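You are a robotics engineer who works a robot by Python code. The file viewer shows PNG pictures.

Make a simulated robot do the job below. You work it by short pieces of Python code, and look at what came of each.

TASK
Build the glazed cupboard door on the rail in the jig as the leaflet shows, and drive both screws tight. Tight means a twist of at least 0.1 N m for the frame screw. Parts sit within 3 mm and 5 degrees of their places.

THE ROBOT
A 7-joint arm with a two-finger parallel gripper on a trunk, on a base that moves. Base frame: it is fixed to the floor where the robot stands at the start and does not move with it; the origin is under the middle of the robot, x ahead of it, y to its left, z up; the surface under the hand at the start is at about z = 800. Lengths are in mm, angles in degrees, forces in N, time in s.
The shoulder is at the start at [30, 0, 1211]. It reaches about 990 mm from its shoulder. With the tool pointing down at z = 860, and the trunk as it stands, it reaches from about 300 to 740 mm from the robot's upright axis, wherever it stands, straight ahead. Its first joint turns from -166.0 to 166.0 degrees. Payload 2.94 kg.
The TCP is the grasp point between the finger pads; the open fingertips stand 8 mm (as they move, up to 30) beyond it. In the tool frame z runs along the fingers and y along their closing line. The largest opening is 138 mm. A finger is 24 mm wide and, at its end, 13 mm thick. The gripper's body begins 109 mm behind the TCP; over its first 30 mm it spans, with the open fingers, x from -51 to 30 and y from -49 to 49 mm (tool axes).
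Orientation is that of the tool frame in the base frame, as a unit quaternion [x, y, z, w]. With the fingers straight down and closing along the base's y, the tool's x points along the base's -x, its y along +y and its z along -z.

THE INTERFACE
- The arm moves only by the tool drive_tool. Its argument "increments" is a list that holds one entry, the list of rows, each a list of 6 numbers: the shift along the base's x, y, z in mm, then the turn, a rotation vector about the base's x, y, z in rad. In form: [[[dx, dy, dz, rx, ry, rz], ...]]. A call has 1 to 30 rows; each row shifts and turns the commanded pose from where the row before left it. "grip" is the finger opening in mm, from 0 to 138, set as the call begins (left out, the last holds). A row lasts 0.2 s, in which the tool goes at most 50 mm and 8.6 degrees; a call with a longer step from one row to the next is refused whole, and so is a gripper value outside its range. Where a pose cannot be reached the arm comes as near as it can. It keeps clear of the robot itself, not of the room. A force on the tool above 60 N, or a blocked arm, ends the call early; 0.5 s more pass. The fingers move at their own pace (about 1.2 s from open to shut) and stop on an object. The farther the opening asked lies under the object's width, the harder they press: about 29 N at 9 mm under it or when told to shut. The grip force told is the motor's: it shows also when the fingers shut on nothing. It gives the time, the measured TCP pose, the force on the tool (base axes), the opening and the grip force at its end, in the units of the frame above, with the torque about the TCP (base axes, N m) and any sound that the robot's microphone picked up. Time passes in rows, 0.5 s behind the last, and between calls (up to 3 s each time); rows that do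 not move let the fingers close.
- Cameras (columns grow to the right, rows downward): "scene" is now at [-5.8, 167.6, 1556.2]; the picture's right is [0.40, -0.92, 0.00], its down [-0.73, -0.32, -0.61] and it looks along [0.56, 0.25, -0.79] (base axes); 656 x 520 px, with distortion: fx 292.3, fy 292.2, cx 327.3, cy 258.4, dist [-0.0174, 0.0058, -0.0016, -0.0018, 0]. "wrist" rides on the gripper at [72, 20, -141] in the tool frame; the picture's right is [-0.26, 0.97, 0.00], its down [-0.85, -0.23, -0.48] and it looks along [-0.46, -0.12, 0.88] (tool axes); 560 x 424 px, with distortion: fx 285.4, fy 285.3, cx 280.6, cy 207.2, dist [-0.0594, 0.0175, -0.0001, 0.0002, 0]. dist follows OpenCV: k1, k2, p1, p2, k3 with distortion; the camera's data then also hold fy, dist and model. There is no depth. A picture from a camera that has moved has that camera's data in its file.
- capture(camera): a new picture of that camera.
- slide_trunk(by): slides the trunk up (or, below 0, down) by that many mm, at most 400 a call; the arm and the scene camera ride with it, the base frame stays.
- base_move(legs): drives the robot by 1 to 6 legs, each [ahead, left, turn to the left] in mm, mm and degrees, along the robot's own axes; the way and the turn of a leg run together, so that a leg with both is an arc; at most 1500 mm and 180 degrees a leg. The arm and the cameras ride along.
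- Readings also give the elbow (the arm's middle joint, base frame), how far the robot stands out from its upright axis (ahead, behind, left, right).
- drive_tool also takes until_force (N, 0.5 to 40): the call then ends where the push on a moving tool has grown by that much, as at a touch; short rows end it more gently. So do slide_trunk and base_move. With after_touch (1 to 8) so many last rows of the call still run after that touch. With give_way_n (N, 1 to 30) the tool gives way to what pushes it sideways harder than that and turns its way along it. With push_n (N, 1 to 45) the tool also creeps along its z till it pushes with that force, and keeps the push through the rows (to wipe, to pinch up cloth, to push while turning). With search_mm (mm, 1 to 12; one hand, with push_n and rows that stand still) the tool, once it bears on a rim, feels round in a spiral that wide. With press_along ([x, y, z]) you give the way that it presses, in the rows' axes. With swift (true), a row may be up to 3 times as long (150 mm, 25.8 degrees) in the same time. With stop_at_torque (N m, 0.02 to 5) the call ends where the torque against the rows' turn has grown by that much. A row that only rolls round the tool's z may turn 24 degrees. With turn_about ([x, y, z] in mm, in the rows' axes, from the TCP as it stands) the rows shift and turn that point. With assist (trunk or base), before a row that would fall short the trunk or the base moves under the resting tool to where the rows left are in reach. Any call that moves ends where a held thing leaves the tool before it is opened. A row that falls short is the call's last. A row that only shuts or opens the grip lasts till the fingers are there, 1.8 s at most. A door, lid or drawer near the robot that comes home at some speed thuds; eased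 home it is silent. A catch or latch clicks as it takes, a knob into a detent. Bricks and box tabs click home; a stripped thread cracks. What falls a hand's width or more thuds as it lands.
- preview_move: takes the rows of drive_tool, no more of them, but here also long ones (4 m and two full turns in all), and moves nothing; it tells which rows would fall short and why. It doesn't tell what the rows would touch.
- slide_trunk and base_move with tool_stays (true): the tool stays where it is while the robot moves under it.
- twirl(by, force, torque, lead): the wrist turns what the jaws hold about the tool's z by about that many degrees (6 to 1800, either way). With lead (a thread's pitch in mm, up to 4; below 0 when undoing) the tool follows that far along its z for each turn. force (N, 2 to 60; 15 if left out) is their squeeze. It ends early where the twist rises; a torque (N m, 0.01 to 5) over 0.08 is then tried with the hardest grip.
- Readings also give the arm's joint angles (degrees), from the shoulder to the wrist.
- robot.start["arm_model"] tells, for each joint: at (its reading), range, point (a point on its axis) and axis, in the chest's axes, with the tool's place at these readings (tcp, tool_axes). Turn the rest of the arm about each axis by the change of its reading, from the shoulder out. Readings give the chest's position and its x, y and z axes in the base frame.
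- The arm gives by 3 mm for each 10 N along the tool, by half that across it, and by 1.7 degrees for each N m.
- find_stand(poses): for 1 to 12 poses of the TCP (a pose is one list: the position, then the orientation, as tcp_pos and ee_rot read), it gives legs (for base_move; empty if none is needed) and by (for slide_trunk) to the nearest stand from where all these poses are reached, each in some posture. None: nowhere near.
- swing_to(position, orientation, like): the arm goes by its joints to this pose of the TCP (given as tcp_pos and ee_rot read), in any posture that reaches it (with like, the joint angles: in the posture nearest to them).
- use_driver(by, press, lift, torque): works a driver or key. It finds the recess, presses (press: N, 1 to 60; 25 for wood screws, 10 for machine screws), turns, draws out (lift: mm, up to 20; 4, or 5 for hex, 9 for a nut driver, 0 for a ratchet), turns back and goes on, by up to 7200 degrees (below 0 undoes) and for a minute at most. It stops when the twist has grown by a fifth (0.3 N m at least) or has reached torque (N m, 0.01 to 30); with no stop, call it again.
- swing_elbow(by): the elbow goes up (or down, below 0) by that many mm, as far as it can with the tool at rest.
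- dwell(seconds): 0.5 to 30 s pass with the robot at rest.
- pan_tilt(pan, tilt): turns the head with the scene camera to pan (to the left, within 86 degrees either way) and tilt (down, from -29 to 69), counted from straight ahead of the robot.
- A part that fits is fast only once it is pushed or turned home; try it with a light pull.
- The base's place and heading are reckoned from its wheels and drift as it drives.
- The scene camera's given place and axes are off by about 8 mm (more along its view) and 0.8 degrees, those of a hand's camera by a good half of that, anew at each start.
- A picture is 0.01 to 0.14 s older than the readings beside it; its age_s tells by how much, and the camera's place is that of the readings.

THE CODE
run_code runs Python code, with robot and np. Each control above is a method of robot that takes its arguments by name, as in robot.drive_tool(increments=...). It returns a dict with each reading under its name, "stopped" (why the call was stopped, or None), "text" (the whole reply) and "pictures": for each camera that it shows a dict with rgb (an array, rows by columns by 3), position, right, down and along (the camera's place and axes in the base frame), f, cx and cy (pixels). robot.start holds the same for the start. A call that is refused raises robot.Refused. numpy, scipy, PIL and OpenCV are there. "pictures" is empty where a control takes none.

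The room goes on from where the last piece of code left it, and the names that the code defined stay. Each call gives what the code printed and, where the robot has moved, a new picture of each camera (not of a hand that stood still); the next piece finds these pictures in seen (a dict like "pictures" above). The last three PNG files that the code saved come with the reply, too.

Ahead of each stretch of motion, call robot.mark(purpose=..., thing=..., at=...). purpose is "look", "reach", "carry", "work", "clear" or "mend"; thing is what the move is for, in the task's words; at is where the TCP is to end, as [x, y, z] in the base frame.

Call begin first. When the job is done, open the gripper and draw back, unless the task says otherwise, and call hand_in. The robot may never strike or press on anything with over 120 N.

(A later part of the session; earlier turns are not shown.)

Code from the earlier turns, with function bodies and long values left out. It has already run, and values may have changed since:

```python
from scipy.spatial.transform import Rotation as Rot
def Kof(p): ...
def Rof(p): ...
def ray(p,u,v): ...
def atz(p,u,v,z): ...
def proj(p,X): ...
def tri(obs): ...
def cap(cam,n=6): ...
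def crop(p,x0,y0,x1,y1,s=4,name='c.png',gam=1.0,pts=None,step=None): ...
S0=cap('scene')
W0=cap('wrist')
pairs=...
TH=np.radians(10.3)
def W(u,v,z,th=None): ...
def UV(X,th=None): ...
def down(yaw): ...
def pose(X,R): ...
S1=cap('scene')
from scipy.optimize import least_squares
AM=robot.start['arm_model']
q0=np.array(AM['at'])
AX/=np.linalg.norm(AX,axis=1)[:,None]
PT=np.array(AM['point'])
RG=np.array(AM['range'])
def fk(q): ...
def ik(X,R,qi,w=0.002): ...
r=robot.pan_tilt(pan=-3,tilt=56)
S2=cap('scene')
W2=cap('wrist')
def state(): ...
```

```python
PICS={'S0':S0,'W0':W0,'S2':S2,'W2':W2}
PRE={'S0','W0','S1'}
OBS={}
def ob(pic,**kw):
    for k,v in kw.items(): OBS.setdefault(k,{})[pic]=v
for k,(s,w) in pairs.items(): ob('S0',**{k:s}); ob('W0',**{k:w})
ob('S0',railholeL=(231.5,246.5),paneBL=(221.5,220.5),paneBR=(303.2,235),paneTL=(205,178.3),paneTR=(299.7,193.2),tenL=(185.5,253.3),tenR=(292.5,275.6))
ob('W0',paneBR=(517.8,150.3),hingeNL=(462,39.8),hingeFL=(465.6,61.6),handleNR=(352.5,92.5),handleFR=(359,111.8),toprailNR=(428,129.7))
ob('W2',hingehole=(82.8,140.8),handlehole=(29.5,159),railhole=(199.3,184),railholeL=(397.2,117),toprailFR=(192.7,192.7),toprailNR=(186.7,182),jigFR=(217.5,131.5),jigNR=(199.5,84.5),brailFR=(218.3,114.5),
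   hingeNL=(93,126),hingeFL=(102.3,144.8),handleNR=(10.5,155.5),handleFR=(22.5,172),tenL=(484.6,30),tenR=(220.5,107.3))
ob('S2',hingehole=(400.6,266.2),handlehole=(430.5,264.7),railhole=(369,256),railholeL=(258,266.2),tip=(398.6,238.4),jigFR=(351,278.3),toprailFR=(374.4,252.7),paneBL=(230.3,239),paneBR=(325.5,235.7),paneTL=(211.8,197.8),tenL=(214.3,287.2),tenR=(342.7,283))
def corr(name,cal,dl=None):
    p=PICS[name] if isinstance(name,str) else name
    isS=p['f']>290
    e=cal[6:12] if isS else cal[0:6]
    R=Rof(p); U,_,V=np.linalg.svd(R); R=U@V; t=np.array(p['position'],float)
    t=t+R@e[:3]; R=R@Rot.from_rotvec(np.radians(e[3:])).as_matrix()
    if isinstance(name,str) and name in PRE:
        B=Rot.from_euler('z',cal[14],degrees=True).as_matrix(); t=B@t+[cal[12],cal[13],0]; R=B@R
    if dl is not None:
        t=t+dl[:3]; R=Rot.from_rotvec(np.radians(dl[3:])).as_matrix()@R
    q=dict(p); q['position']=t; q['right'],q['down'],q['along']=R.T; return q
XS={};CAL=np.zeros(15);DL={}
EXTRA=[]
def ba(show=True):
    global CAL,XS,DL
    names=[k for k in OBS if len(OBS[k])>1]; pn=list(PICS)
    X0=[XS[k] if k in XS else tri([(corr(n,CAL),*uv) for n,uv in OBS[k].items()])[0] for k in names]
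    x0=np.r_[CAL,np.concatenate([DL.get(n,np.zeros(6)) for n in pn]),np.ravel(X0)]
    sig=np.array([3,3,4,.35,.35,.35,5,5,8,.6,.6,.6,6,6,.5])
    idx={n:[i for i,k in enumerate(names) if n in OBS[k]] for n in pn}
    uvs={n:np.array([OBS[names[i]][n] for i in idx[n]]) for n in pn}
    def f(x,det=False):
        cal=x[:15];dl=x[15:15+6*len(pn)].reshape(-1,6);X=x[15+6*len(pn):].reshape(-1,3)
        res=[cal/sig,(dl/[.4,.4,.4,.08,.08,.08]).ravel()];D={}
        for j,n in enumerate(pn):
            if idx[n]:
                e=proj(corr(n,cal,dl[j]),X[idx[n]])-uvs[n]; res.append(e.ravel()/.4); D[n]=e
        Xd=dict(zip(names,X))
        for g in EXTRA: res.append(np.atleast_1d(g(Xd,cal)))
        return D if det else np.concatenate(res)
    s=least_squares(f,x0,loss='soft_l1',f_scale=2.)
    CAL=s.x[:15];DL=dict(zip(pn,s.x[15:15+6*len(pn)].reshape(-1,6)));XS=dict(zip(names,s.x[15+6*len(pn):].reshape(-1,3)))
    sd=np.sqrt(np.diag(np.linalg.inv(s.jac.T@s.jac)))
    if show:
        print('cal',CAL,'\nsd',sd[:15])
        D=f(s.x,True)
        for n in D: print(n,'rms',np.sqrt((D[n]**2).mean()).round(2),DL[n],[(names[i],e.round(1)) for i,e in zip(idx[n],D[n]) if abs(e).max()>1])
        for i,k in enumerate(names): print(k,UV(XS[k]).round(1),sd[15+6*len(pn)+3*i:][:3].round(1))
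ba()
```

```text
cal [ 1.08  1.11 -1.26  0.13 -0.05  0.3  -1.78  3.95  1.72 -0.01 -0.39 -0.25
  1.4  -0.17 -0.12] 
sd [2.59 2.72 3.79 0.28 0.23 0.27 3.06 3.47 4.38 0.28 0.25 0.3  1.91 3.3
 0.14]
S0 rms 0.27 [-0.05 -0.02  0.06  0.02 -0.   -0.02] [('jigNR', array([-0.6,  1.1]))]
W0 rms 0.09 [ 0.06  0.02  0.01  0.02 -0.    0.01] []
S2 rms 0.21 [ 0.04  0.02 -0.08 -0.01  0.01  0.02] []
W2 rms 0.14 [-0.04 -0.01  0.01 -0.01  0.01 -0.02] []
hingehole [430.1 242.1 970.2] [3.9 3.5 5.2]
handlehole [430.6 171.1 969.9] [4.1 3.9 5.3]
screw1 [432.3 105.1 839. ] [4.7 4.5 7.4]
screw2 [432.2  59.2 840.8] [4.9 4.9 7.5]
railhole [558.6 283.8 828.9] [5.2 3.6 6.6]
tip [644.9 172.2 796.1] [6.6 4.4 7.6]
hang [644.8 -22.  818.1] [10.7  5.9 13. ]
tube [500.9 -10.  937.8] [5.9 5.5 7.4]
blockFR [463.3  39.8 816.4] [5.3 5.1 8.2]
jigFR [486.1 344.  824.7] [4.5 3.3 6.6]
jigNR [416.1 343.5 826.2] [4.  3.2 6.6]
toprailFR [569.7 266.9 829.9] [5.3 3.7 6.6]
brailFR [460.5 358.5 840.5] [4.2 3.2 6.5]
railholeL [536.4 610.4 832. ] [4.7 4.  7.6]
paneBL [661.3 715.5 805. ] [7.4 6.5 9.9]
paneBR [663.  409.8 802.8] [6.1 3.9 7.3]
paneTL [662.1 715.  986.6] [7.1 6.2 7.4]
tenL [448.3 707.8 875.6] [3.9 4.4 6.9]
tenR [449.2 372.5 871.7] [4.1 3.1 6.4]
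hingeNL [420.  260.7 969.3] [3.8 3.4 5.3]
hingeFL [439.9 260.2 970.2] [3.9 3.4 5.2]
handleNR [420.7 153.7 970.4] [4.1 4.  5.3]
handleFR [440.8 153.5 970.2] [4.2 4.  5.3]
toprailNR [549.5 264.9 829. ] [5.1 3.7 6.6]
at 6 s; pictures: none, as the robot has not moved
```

```python
from scipy.spatial.transform import Slerp
from scipy.ndimage import gaussian_filter1d
LAST=r
def cur(): return np.array(LAST['tcp_pos'],float),Rot.from_quat(LAST['ee_rot'])
RW=Rot.from_euler('z',TH)
RD=down(-79.7)
def rep(r):
    X=np.array(r['tcp_pos']);R=Rot.from_quat(r['ee_rot'])
    print('t',r['time'],'uvz',UV(X).round(1),'rot',np.degrees(RW.inv().apply((R*RD.inv()).as_rotvec())).round(2),'F',UV(r['wrist_force']).round(1),'T',UV(r['torque']),'grip',r['grip_width'],r['grasp_force'],'stop',r['stopped'])
    known=('time','tcp_pos','ee_rot','wrist_force','torque','grip_width','grasp_force','elbow','trunk travel','robot x','stands out','chest','head pan')
    print('   ',' | '.join(l for l in r['text'].split('\n') if not l.startswith(known)))
def plan(wps,v=42,w=7.5,smooth=12,acc=16,start=None):
    X,R=start or cur(); Ps=[X];Rs=[R]
    for a in wps:
        Ps.append(np.array(a[0],float)); Rs.append(a[1] if len(a)>1 and a[1] is not None else Rs[-1])
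    L=[max(np.linalg.norm(Ps[i+1]-Ps[i]),np.degrees((Rs[i+1]*Rs[i].inv()).magnitude())*v/w,1e-3) for i in range(len(Ps)-1)]
    s=np.r_[0,np.cumsum(L)];N=max(int(s[-1]),10)+1;ss=np.linspace(0,s[-1],N)
    Pd=np.array([np.interp(ss,s,np.array(Ps)[:,k]) for k in range(3)]).T
    if len(wps)>1 and smooth:
        ext=np.r_[2*Pd[0]-Pd[:0:-1],Pd,2*Pd[-1]-Pd[-2::-1]]; Pd=gaussian_filter1d(ext,smooth,axis=0)[N-1:2*N-1]
    n=1
    while True:
        st=np.minimum(np.minimum((np.arange(n)+.7)*acc,(np.arange(n)[::-1]+.5)*acc),v)
        if st.sum()>=s[-1]: break
        n+=1
    t=np.clip(np.r_[0,np.cumsum(st)]/st.sum()*s[-1],0,s[-1])
    Pp=np.array([np.interp(t,ss,Pd[:,k]) for k in range(3)]).T; Pp[0]=Ps[0];Pp[-1]=Ps[-1]
    Rr=Slerp(s,Rot.concatenate(Rs))(t)
    return [[float(a) for a in np.r_[Pp[i+1]-Pp[i],(Rr[i+1]*Rr[i].inv()).as_rotvec()]] for i in range(n)]
def drive(rows,**kw):
    global LAST
    LAST=robot.drive_tool(increments=[rows],**kw); rep(LAST); return LAST
def go(wps,v=42,w=7.5,smooth=12,acc=16,**kw):
    rows=plan(wps,v,w,smooth,acc); assert len(rows)<=30,len(rows)
    return drive(rows,**kw)
def mark(p,t,X): robot.mark(purpose=p,thing=t,at=[round(float(a),1) for a in X])
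def row(du=0,dv=0,dz=0,ru=0,rv=0,rz=0): return [float(a) for a in np.r_[W(du,dv,dz),np.radians(W(ru,rv,rz))]]
def snap(name,cam='wrist'):
    p=cap(cam); p['tcp'],p['R']=cur(); PICS[name]=p; globals()[name]=p; return p
T=W(430,242.5,1045)
mark('reach','hinge stile',T)
go([(W(440,270,1100),RD),(T,RD)],grip=60)
snap('W3');
```

```text
t 9.9 uvz [ 431.5  243.9 1046.6] rot [ 0.43  0.21 -0.16] F [ 0.9  0.4 -0.3] T [-0.02 -0.02  0.  ] grip 59.7 0.0 stop None
    joint angles: [-8.9, 7.6, -19.3, 132.6, 4.4, 40.5, 76.3] | joints allow a turn about the tool's z of: [100.0, -250.0]
at 10 s; pictures: scene, wrist
```

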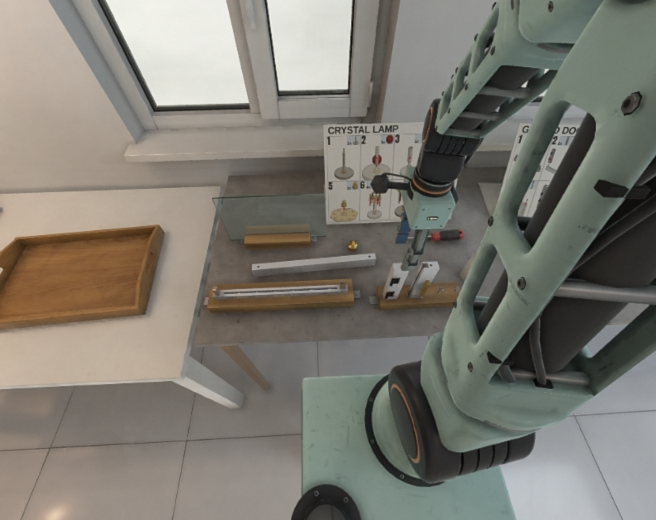

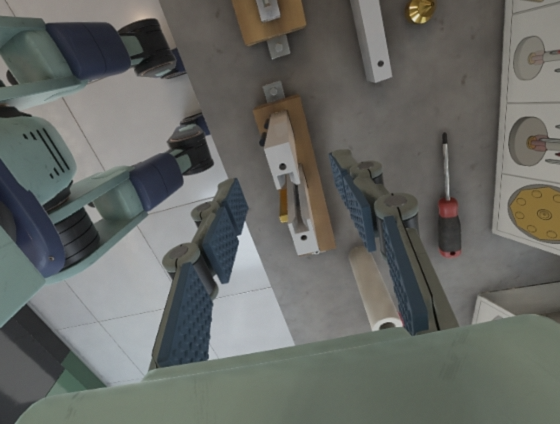

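```python
def toolpose(p):
    Rc=Rof(p);U,_,V=np.linalg.svd(Rc);Rc=U@V
    Rt=Rc@RCT.T; return np.array(p['position'])-Rt@TCT,Rot.from_matrix(Rt)
for p in (W0,W2,W3):
    R=p['R'] if 'R' in p else Rot.from_quat(p['q'])
    print(R.inv().apply(p['position']-p['tcp']),(R.inv().as_matrix()@Rof(p)).T.round(4).tolist())
crop(W3,220,0,480,130,5,'a.png',step=10)
crop(W3,215,120,385,270,7,'b.png')
crop(W3,400,120,500,270,7,'c.png')
```

```text
[  72.2   18.7 -140.6] [[-0.2626, 0.9649, 0.0009], [-0.8484, -0.2304, -0.4767], [-0.4597, -0.126, 0.8791]]
[  71.15   19.81 -141.55] [[-0.2623, 0.965, -0.0008], [-0.8496, -0.2313, -0.4741], [-0.4577, -0.1236, 0.8804]]
[  70.32   20.01 -141.16] [[-0.2621, 0.965, -0.0], [-0.8492, -0.2307, -0.4749], [-0.4583, -0.1245, 0.8801]]
at 10 s; pictures: a.png, b.png, c.png
```

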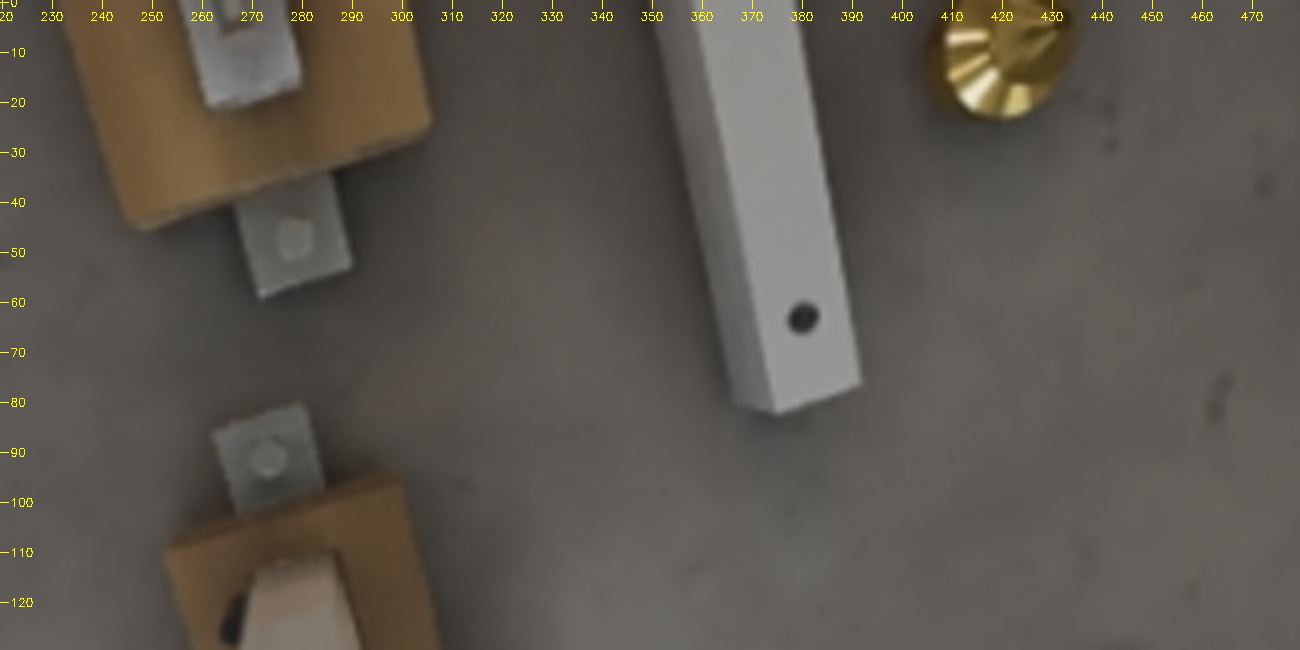

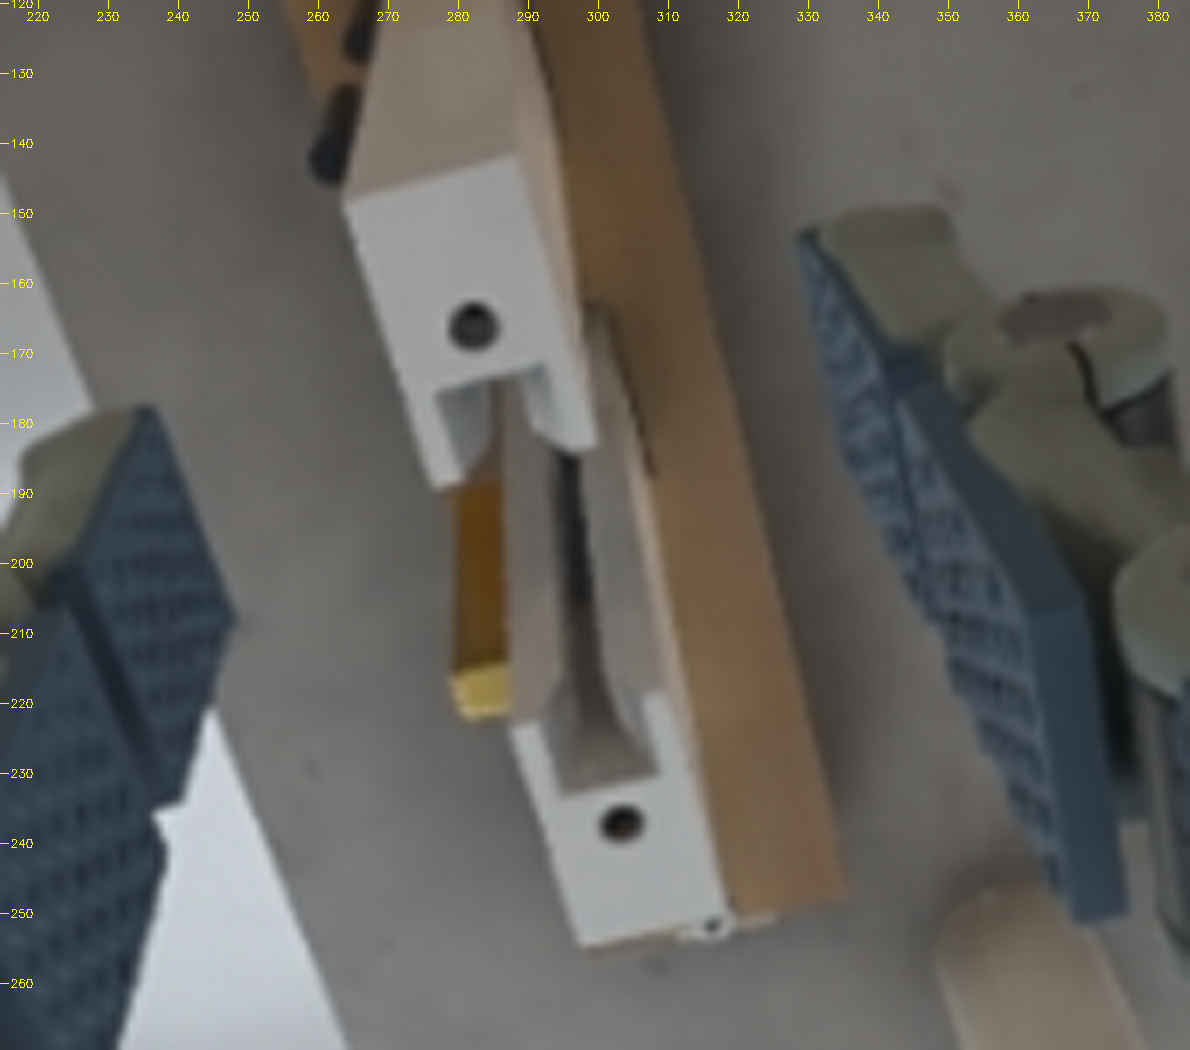

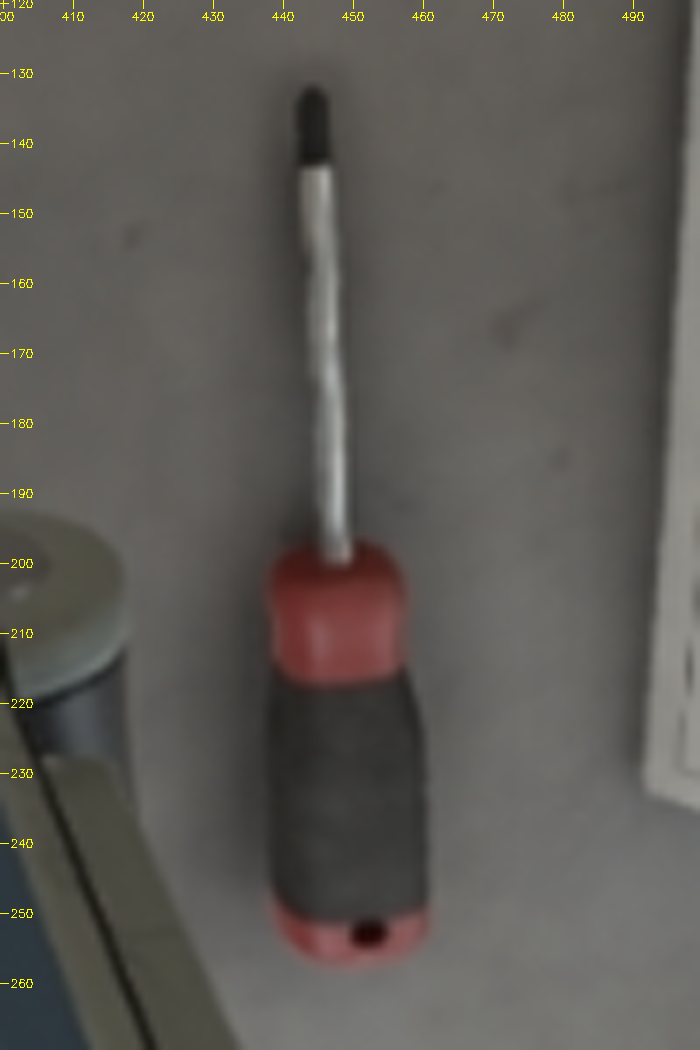

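```python
RCT=np.array([[-0.2622,0.965,0],[-0.8491,-0.2307,-0.4752],[-0.4586,-0.1246,0.8799]]).T; U,_,V=np.linalg.svd(RCT); RCT=U@V
TCT=np.array([71.9,19.55,-141.1])
ob('W3',hingehole=(282.2,166.2),handlehole=(303.3,237.1),hingeNL=(263.6,148.4),hingeFL=(288.3,141.6),handleNR=(297.5,254.8),handleFR=(318.6,250.6),railhole=(380.2,63.1),toprailFR=(392,76.3),toprailNR=(374.7,82.5),
   jigFR=(305.8,24.8),jigNR=(246.5,46.3),brailFR=(280,16.5),tip=(444.2,131.8),hang=(452.3,252.9),screw2=(316,251.6),blockFR=(335.8,248.3),
   jtabN=(271.7,59.2),jtabF=(290.2,52.7),btabN=(262,85.8),btabF=(280.4,79.8),jbolt=(278.4,47),bbolt=(273.2,91),brailNR=(261.3,22.5),hingeFR=(300,183.2),handleFL=(309.6,218.3))
ob('W2',jtabN=(196.4,102.6),jtabF=(202.7,117.7),btabN=(175.9,94),btabF=(182.5,109.3),jbolt=(203.3,107.8),bbolt=(173.3,104.3),hingeFR=(74.3,154.7),handleFL=(48.5,163),brailNR=(213.3,100.3))
ob('W0',hingeFR=(428.5,79.3),handleFL=(393.8,95))
ba()
for p in (W0,W2,W3):
    X,R=toolpose(p); print(UV(X),UV(p['tcp']),np.degrees(RW.inv().apply((R*RD.inv()).as_rotvec())))
# finger corners in the tool frame
def tray(p,u,v):
    q=corr(p,CAL); o,d=ray(q,u,v); X,R=toolpose(p); return R.inv().apply(o-X),R.inv().apply(d)
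def tplane(p,u,v,ax,val):
    o,d=tray(p,u,v); return o+d*(val-o[ax])/d[ax]
print(tplane(W3,236.5,177.5,1,-30),tplane(W3,248.3,208.5,1,-30),tplane(W3,328.3,152.5,0,11),tplane(W3,335,185,0,-11))
```

```text
cal [-1.88  1.4  -0.64  0.32 -0.31  0.28  0.56  3.07  1.72 -0.24 -0.28 -0.41
  2.33 -0.48 -0.04] 
sd [0.99 1.68 3.03 0.1  0.17 0.25 2.54 3.03 3.71 0.2  0.21 0.27 1.84 2.32
 0.11]
S0 rms 0.28 [-0.06 -0.01  0.01  0.02  0.02 -0.01] [('jigNR', array([-0.4,  1.1]))]
W0 rms 0.13 [ 0.07  0.    0.12  0.02 -0.02  0.01] []
S2 rms 0.22 [ 0.05 -0.02 -0.03 -0.03 -0.    0.02] []
W2 rms 0.27 [-0.02 -0.01 -0.04 -0.02  0.    0.03] []
W3 rms 0.21 [-0.04  0.03 -0.05  0.03  0.01 -0.06] []
hingehole [428.5 238.1 970.2] [1.  1.1 3.9]
handlehole [428.8 167.3 970.4] [1.3 1.4 3.9]
screw1 [429.8 101.2 841.9] [1.8 1.8 5.6]
screw2 [428.9  55.9 847.2] [1.8 2.1 4.5]
railhole [556.4 279.7 828.2] [1.6 1.3 4.7]
tip [641.6 168.  796.3] [2.4 1.9 5. ]
hang [637.7 -23.8 824.7] [2.9 2.9 4.8]
tube [497.3 -12.  942. ] [3.2 2.8 5.9]
blockFR [458.7  37.1 825. ] [2.  2.2 4.7]
jigFR [483.8 339.7 824.2] [1.1 1.  4.7]
jigNR [414.  338.3 826.8] [0.9 0.9 4.7]
toprailFR [567.5 262.6 829.5] [1.7 1.4 4.6]
brailFR [458.2 353.6 840.4] [1.  0.9 4.6]
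railholeL [535.1 606.7 828.2] [2.  2.5 5.8]
paneBL [659.2 711.7 801.2] [5.2 5.3 8.4]
paneBR [660.9 405.6 800.6] [2.5 2.2 5.3]
paneTL [660.7 711.8 982.9] [4.7 5.  6.3]
tenL [446.7 704.6 872.1] [1.9 2.8 5.2]
tenR [447.2 368.1 871.1] [1.1 0.9 4.7]
hingeNL [418.4 256.4 969.5] [0.9 1.  4. ]
hingeFL [438.4 256.2 970. ] [1. 1. 4.]
handleNR [418.9 149.9 971.1] [1.3 1.5 3.9]
handleFR [439.1 149.5 971. ] [1.4 1.5 3.9]
toprailNR [547.3 260.8 828.4] [1.6 1.3 4.6]
jtabN [436.8 317.3 800. ] [1.  0.9 5.1]
jtabF [460.6 318.1 800.9] [1.1 1.  5.1]
btabN [416.  291.2 798.2] [1.  1.  5.2]
btabF [440.3 291.6 798.1] [1.1 1.1 5.2]
jbolt [447.6 327.6 809.2] [1.1 0.9 5.3]
bbolt [428.4 281.5 800.5] [1.  1.1 5.2]
brailNR [438.  353.7 839.2] [0.9 0.8 4.8]
hingeFR [438.8 220.2 970.6] [1.1 1.2 3.9]
handleFL [438.7 185.6 970.6] [1.2 1.3 3.9]
[ 426.46   72.75 1120.32] [ 426.77   73.78 1120.7 ] [-0.12  0.01 79.68]
[ 483.7   443.37 1120.25] [ 483.09  442.96 1119.9 ] [-0.   -0.09 89.8 ]
[ 431.93  242.34 1046.62] [ 431.46  243.88 1046.6 ] [ 0.44  0.2  -0.16]
[ 11.04 -30.    32.47] [-13.24 -30.    32.81] [11.   31.72 34.07] [-11.    31.44  31.12]
at 10 s; pictures: none, as the robot has not moved
```

```python
EXTRA=[lambda X,c:(np.mean([X[k][2] for k in('jtabN','jtabF','btabN','btabF')])-802.5)/2]
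ob('W3',knuck=(262.5,142.5));ob('W2',knuck=(106,117.5));ob('W0',knuck=(438,39))
ob('W0',gold=(351,75.5));ob('W2',gold=(50,134.5))
ba(False);print(CAL)
for k in ('knuck','gold','hingehole','handlehole','tenL','tenR','brailFR','brailNR','railhole','railholeL'):print(k,UV(XS[k]))
print(tplane(W3,236.5,177.5,1,-30),tplane(W3,226,201,1,-30),tplane(W3,248.3,208.5,1,-30),tplane(W3,328.3,152.5,0,12))
```

```text
[-2.05  2.07 -2.01  0.32 -0.31  0.27  0.84  2.21  1.53 -0.23 -0.28 -0.42
  2.49  0.23 -0.03]
knuck [414.27 252.93 936.85]
gold [411.82 163.53 921.44]
hingehole [428.4  238.44 972.46]
handlehole [428.73 167.82 972.65]
tenL [446.51 703.82 874.54]
tenR [447.01 368.12 873.55]
brailFR [457.95 353.64 842.96]
brailNR [437.77 353.73 841.61]
railhole [555.89 279.98 830.83]
railholeL [534.65 606.08 830.8 ]
[ 11.34 -30.    30.38] [ 12.84 -30.    -6.72] [-12.87 -30.    30.73] [12.   31.36 29.97]
at 10 s; pictures: none, as the robot has not moved
```

```python
def cur():
    return toolpose(robot.capture(camera='wrist')['pictures']['wrist'])
def show():
    X,R=cur(); print('now',UV(X).round(1),np.degrees(RW.inv().apply((R*RD.inv()).as_rotvec())).round(2))
T=W(428.4,238.4,973)
mark('reach','hinge stile',T)
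go([(T,RD)],v=25,acc=12,grip=44)
show()
snap('W4');crop(W4,180,60,420,300,4,'a.png')
```

```text
t 11.3 uvz [429.7 239.2 971.2] rot [-0.26 -0.22 -0.32] F [-0.2  0.2  0. ] T [-0.   -0.01 -0.01] grip 43.5 0.1 stop None
    joint angles: [-5.3, 18.4, -16.3, 136.3, 11.3, 26.3, 69.6] | joints allow a turn about the tool's z of: [150.0, -310.0]
now [428.6 239.9 971.2] [-0.16 -0.13 -0.17]
at 11 s; pictures: scene, wrist, a.png
```

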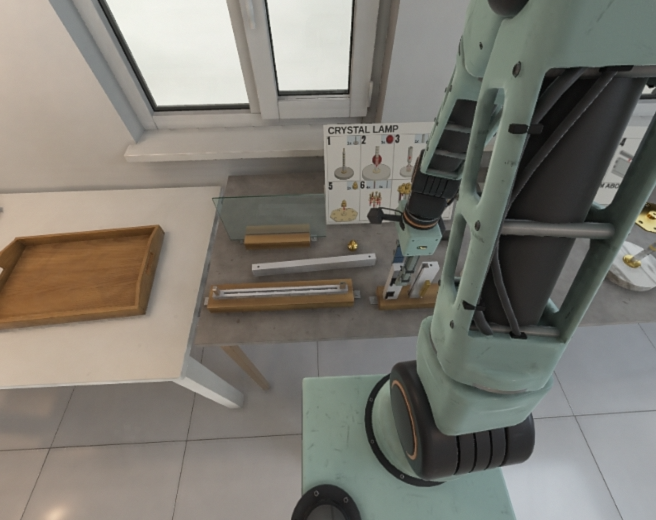

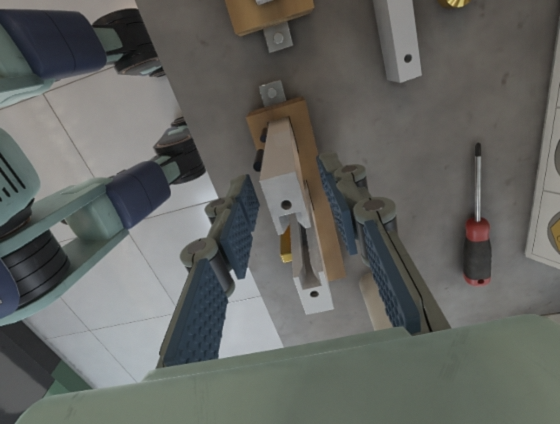

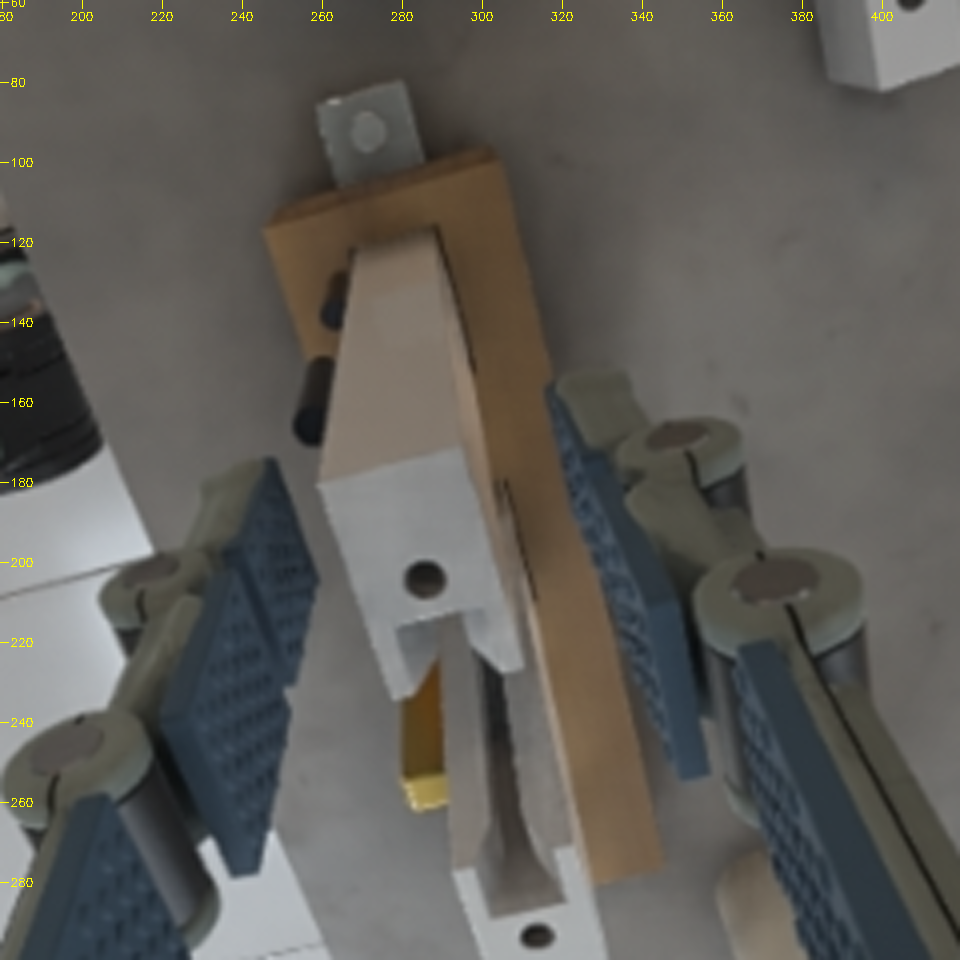

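```python
ob('W4',hingehole=(285.8,204.2),handlehole=(313.7,293.6),hingeNL=(259,180.3),hingeFL=(292.8,171.4),hingeFR=(310.3,226.3),handleFL=(322.6,270.5),btabN=(258.3,85.3),btabF=(280.2,79.2),bbolt=(271.4,92.3),toprailNR=(399.6,82.3),blockFR=(345.7,275.5))
drive([row()],grip=0); show()
snap('W5');crop(W5,200,80,380,260,6,'a.png')
crop(W4,220,0,500,180,4,'b.png',step=10)
```

```text
t 12.0 uvz [429.8 239.  971.4] rot [-0.18 -0.15  0.25] F [-0.2  0.3  0.8] T [-0.02 -0.03  0.02] grip 19.8 28.9 stop None
    mean force: [-0.09, -0.1, 0.48] | joint angles: [-5.2, 18.4, -16.3, 136.2, 11.1, 26.3, 69.3] | joints allow a turn about the tool's z of: [150.0, -310.0]
now [428.3 239.5 971.7] [-0.24 -0.18  0.18]
at 12 s; pictures: scene, wrist, a.png, b.png
```

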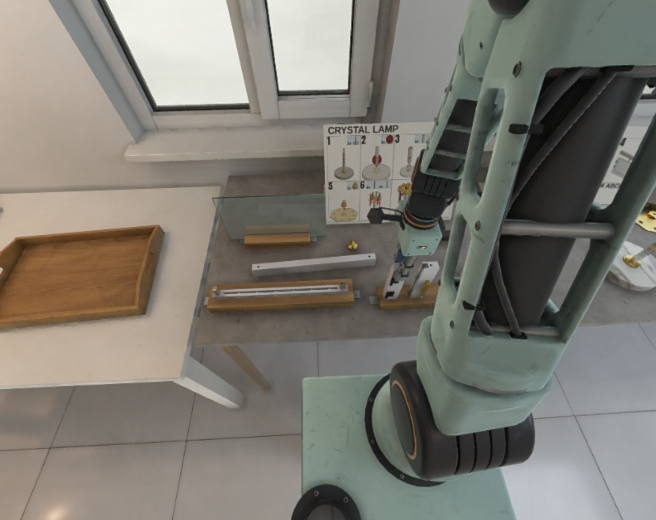

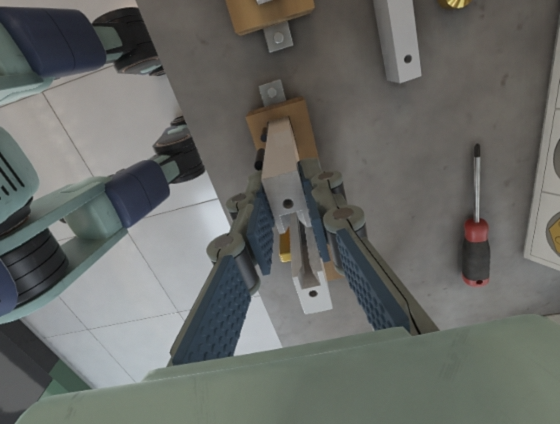

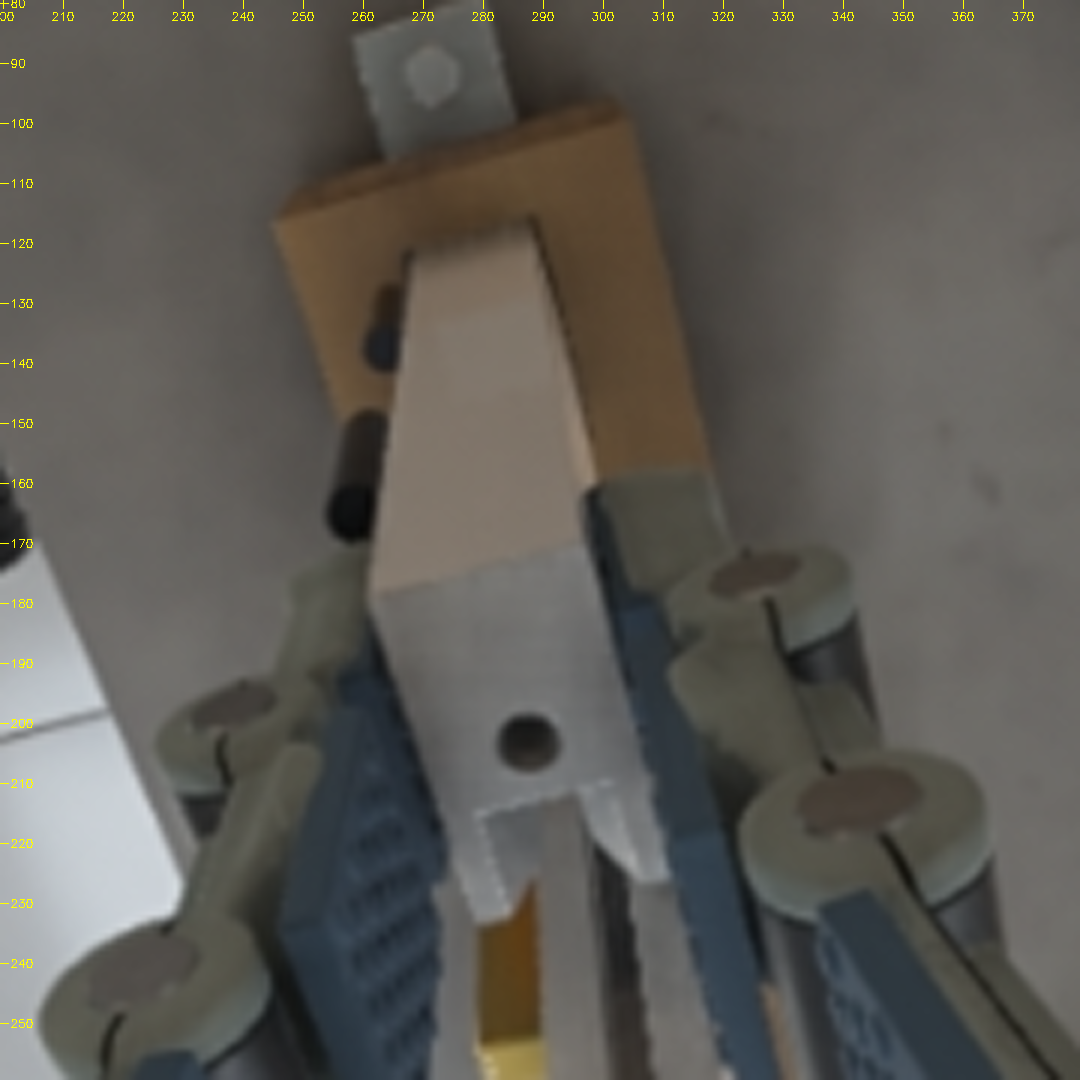

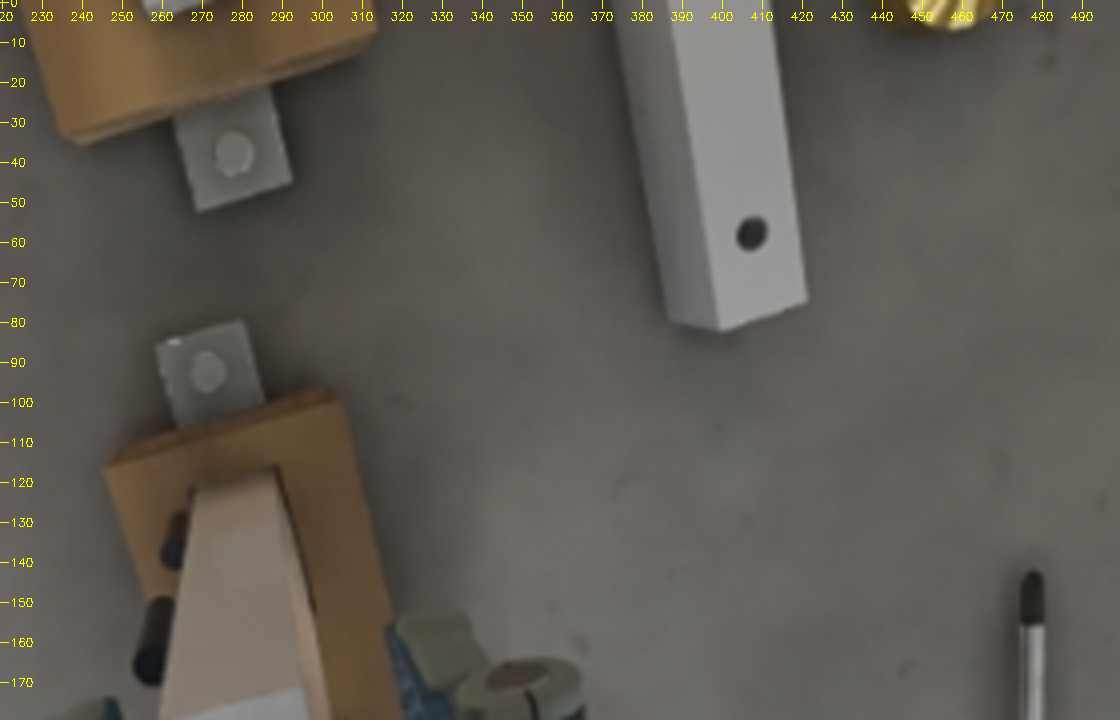

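```python
ob('W4',jtabN=(268.5,52.5),jtabF=(292.8,44.8),jbolt=(277.9,37.5),railhole=(407.4,57.7),toprailFR=(421.7,74.3),tip=(477.8,141.8))
mark('carry','hinge stile',W(446.5,700,1008))
go([(W(428.5,239.5,1030),RD),(W(432,255,1090),RD),(W(446,360,1105),RD),(W(446.5,600,1095),RD),(W(446.5,672,1065),RD)],smooth=10)
show()
snap('W6');snap('S6','scene');crop(W6,220,60,340,180,9,'a.png');crop(S6,170,200,290,320,8,'b.png')
```

```text
t 15.7 uvz [ 444.9  669.  1063.4] rot [-0.1  -0.23  0.25] F [-0.1  0.  -1. ] T [-0.01  0.02  0.01] grip 19.8 29.6 stop None
    joint angles: [-45.7, 28.1, 3.2, 97.6, -2.2, 54.4, 139.4] | joints allow a turn about the tool's z of: [80.0, -350.0]
now [ 445.1  670.1 1064.3] [-0.25 -0.22  0.2 ]
at 16 s; pictures: scene, wrist, a.png, b.png
```

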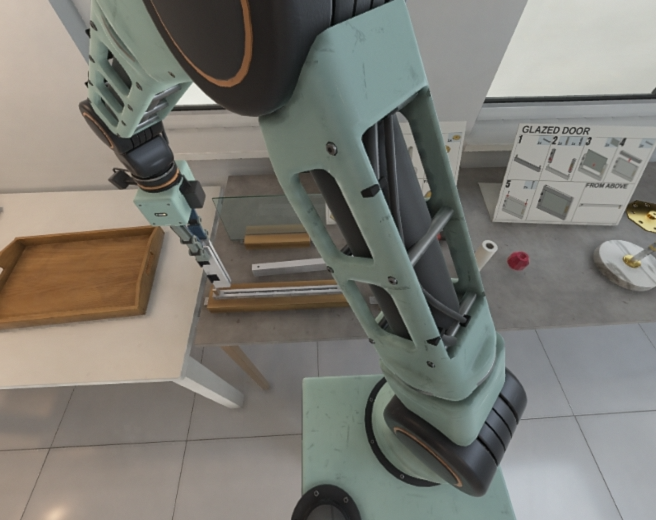

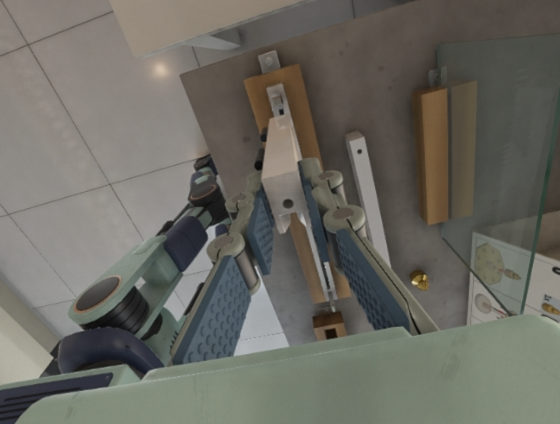

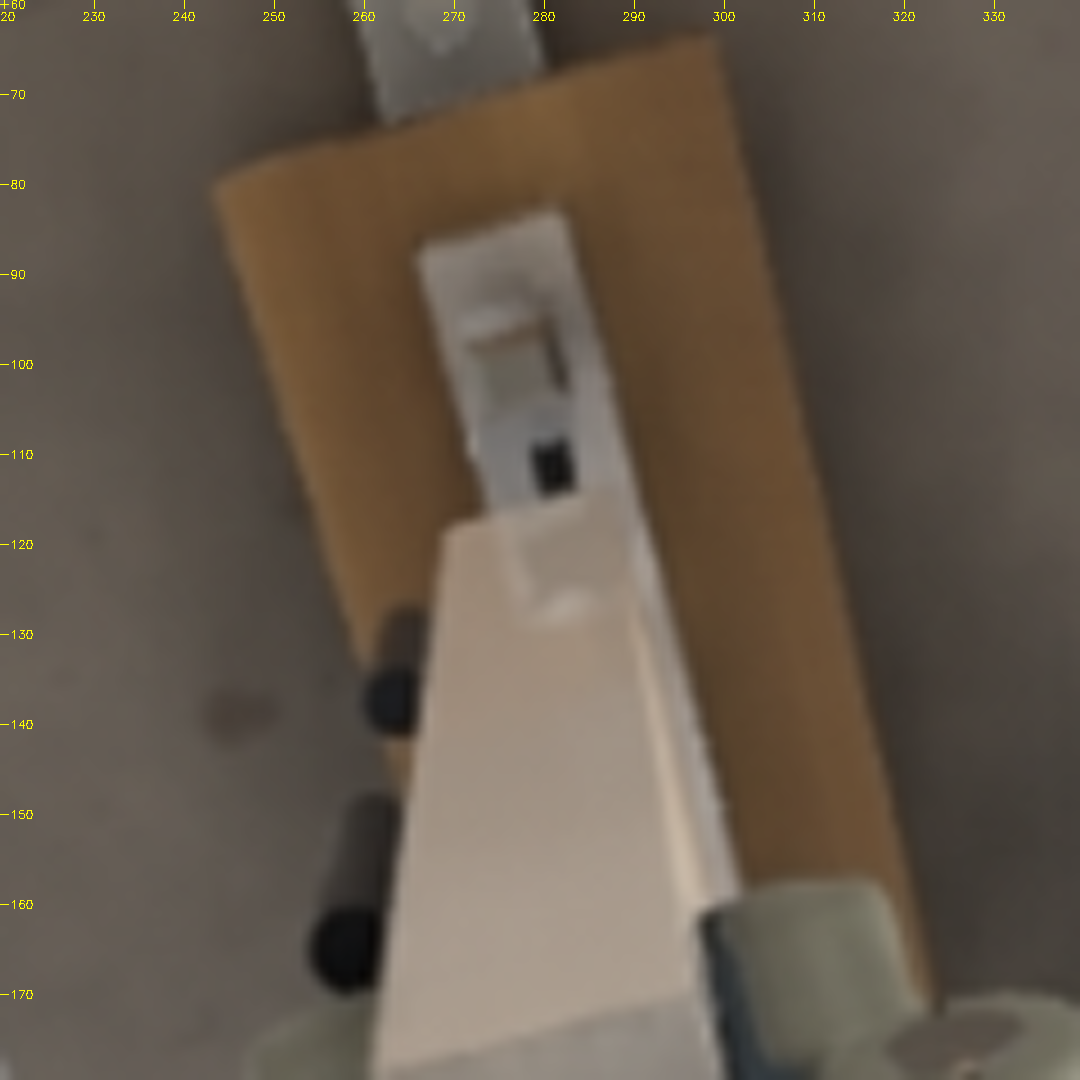

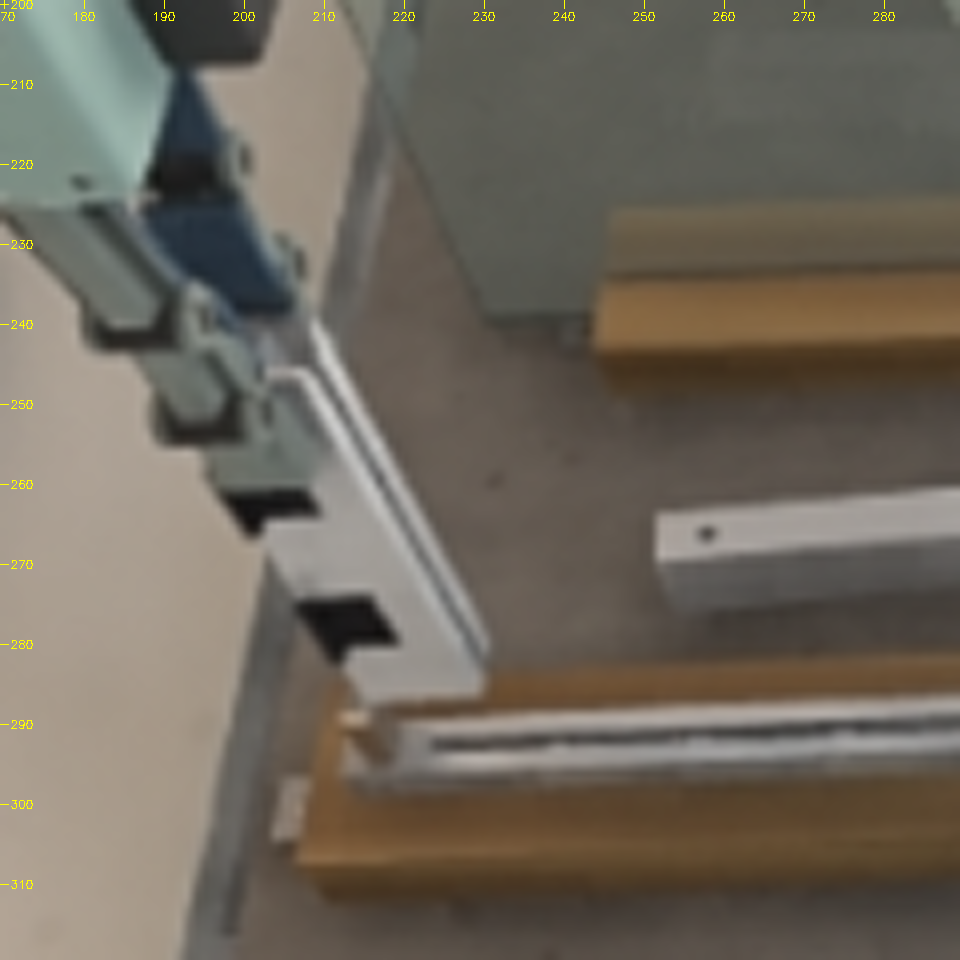

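```python
crop(W6,330,20,560,330,3,'a.png',gam=.7,step=10)
crop(W6,290,240,400,345,9,'b.png',gam=.7)
crop(W6,240,40,390,170,7,'c.png',gam=.7)
ob('W6',brailNL=(265.7,87),brailFL=(282,82.3),jigFL=(299,63.3))
ob('W2',brailNL=(479.6,20),jigFL=(484,54))
```

```text
at 16 s; pictures: a.png, b.png, c.png
```

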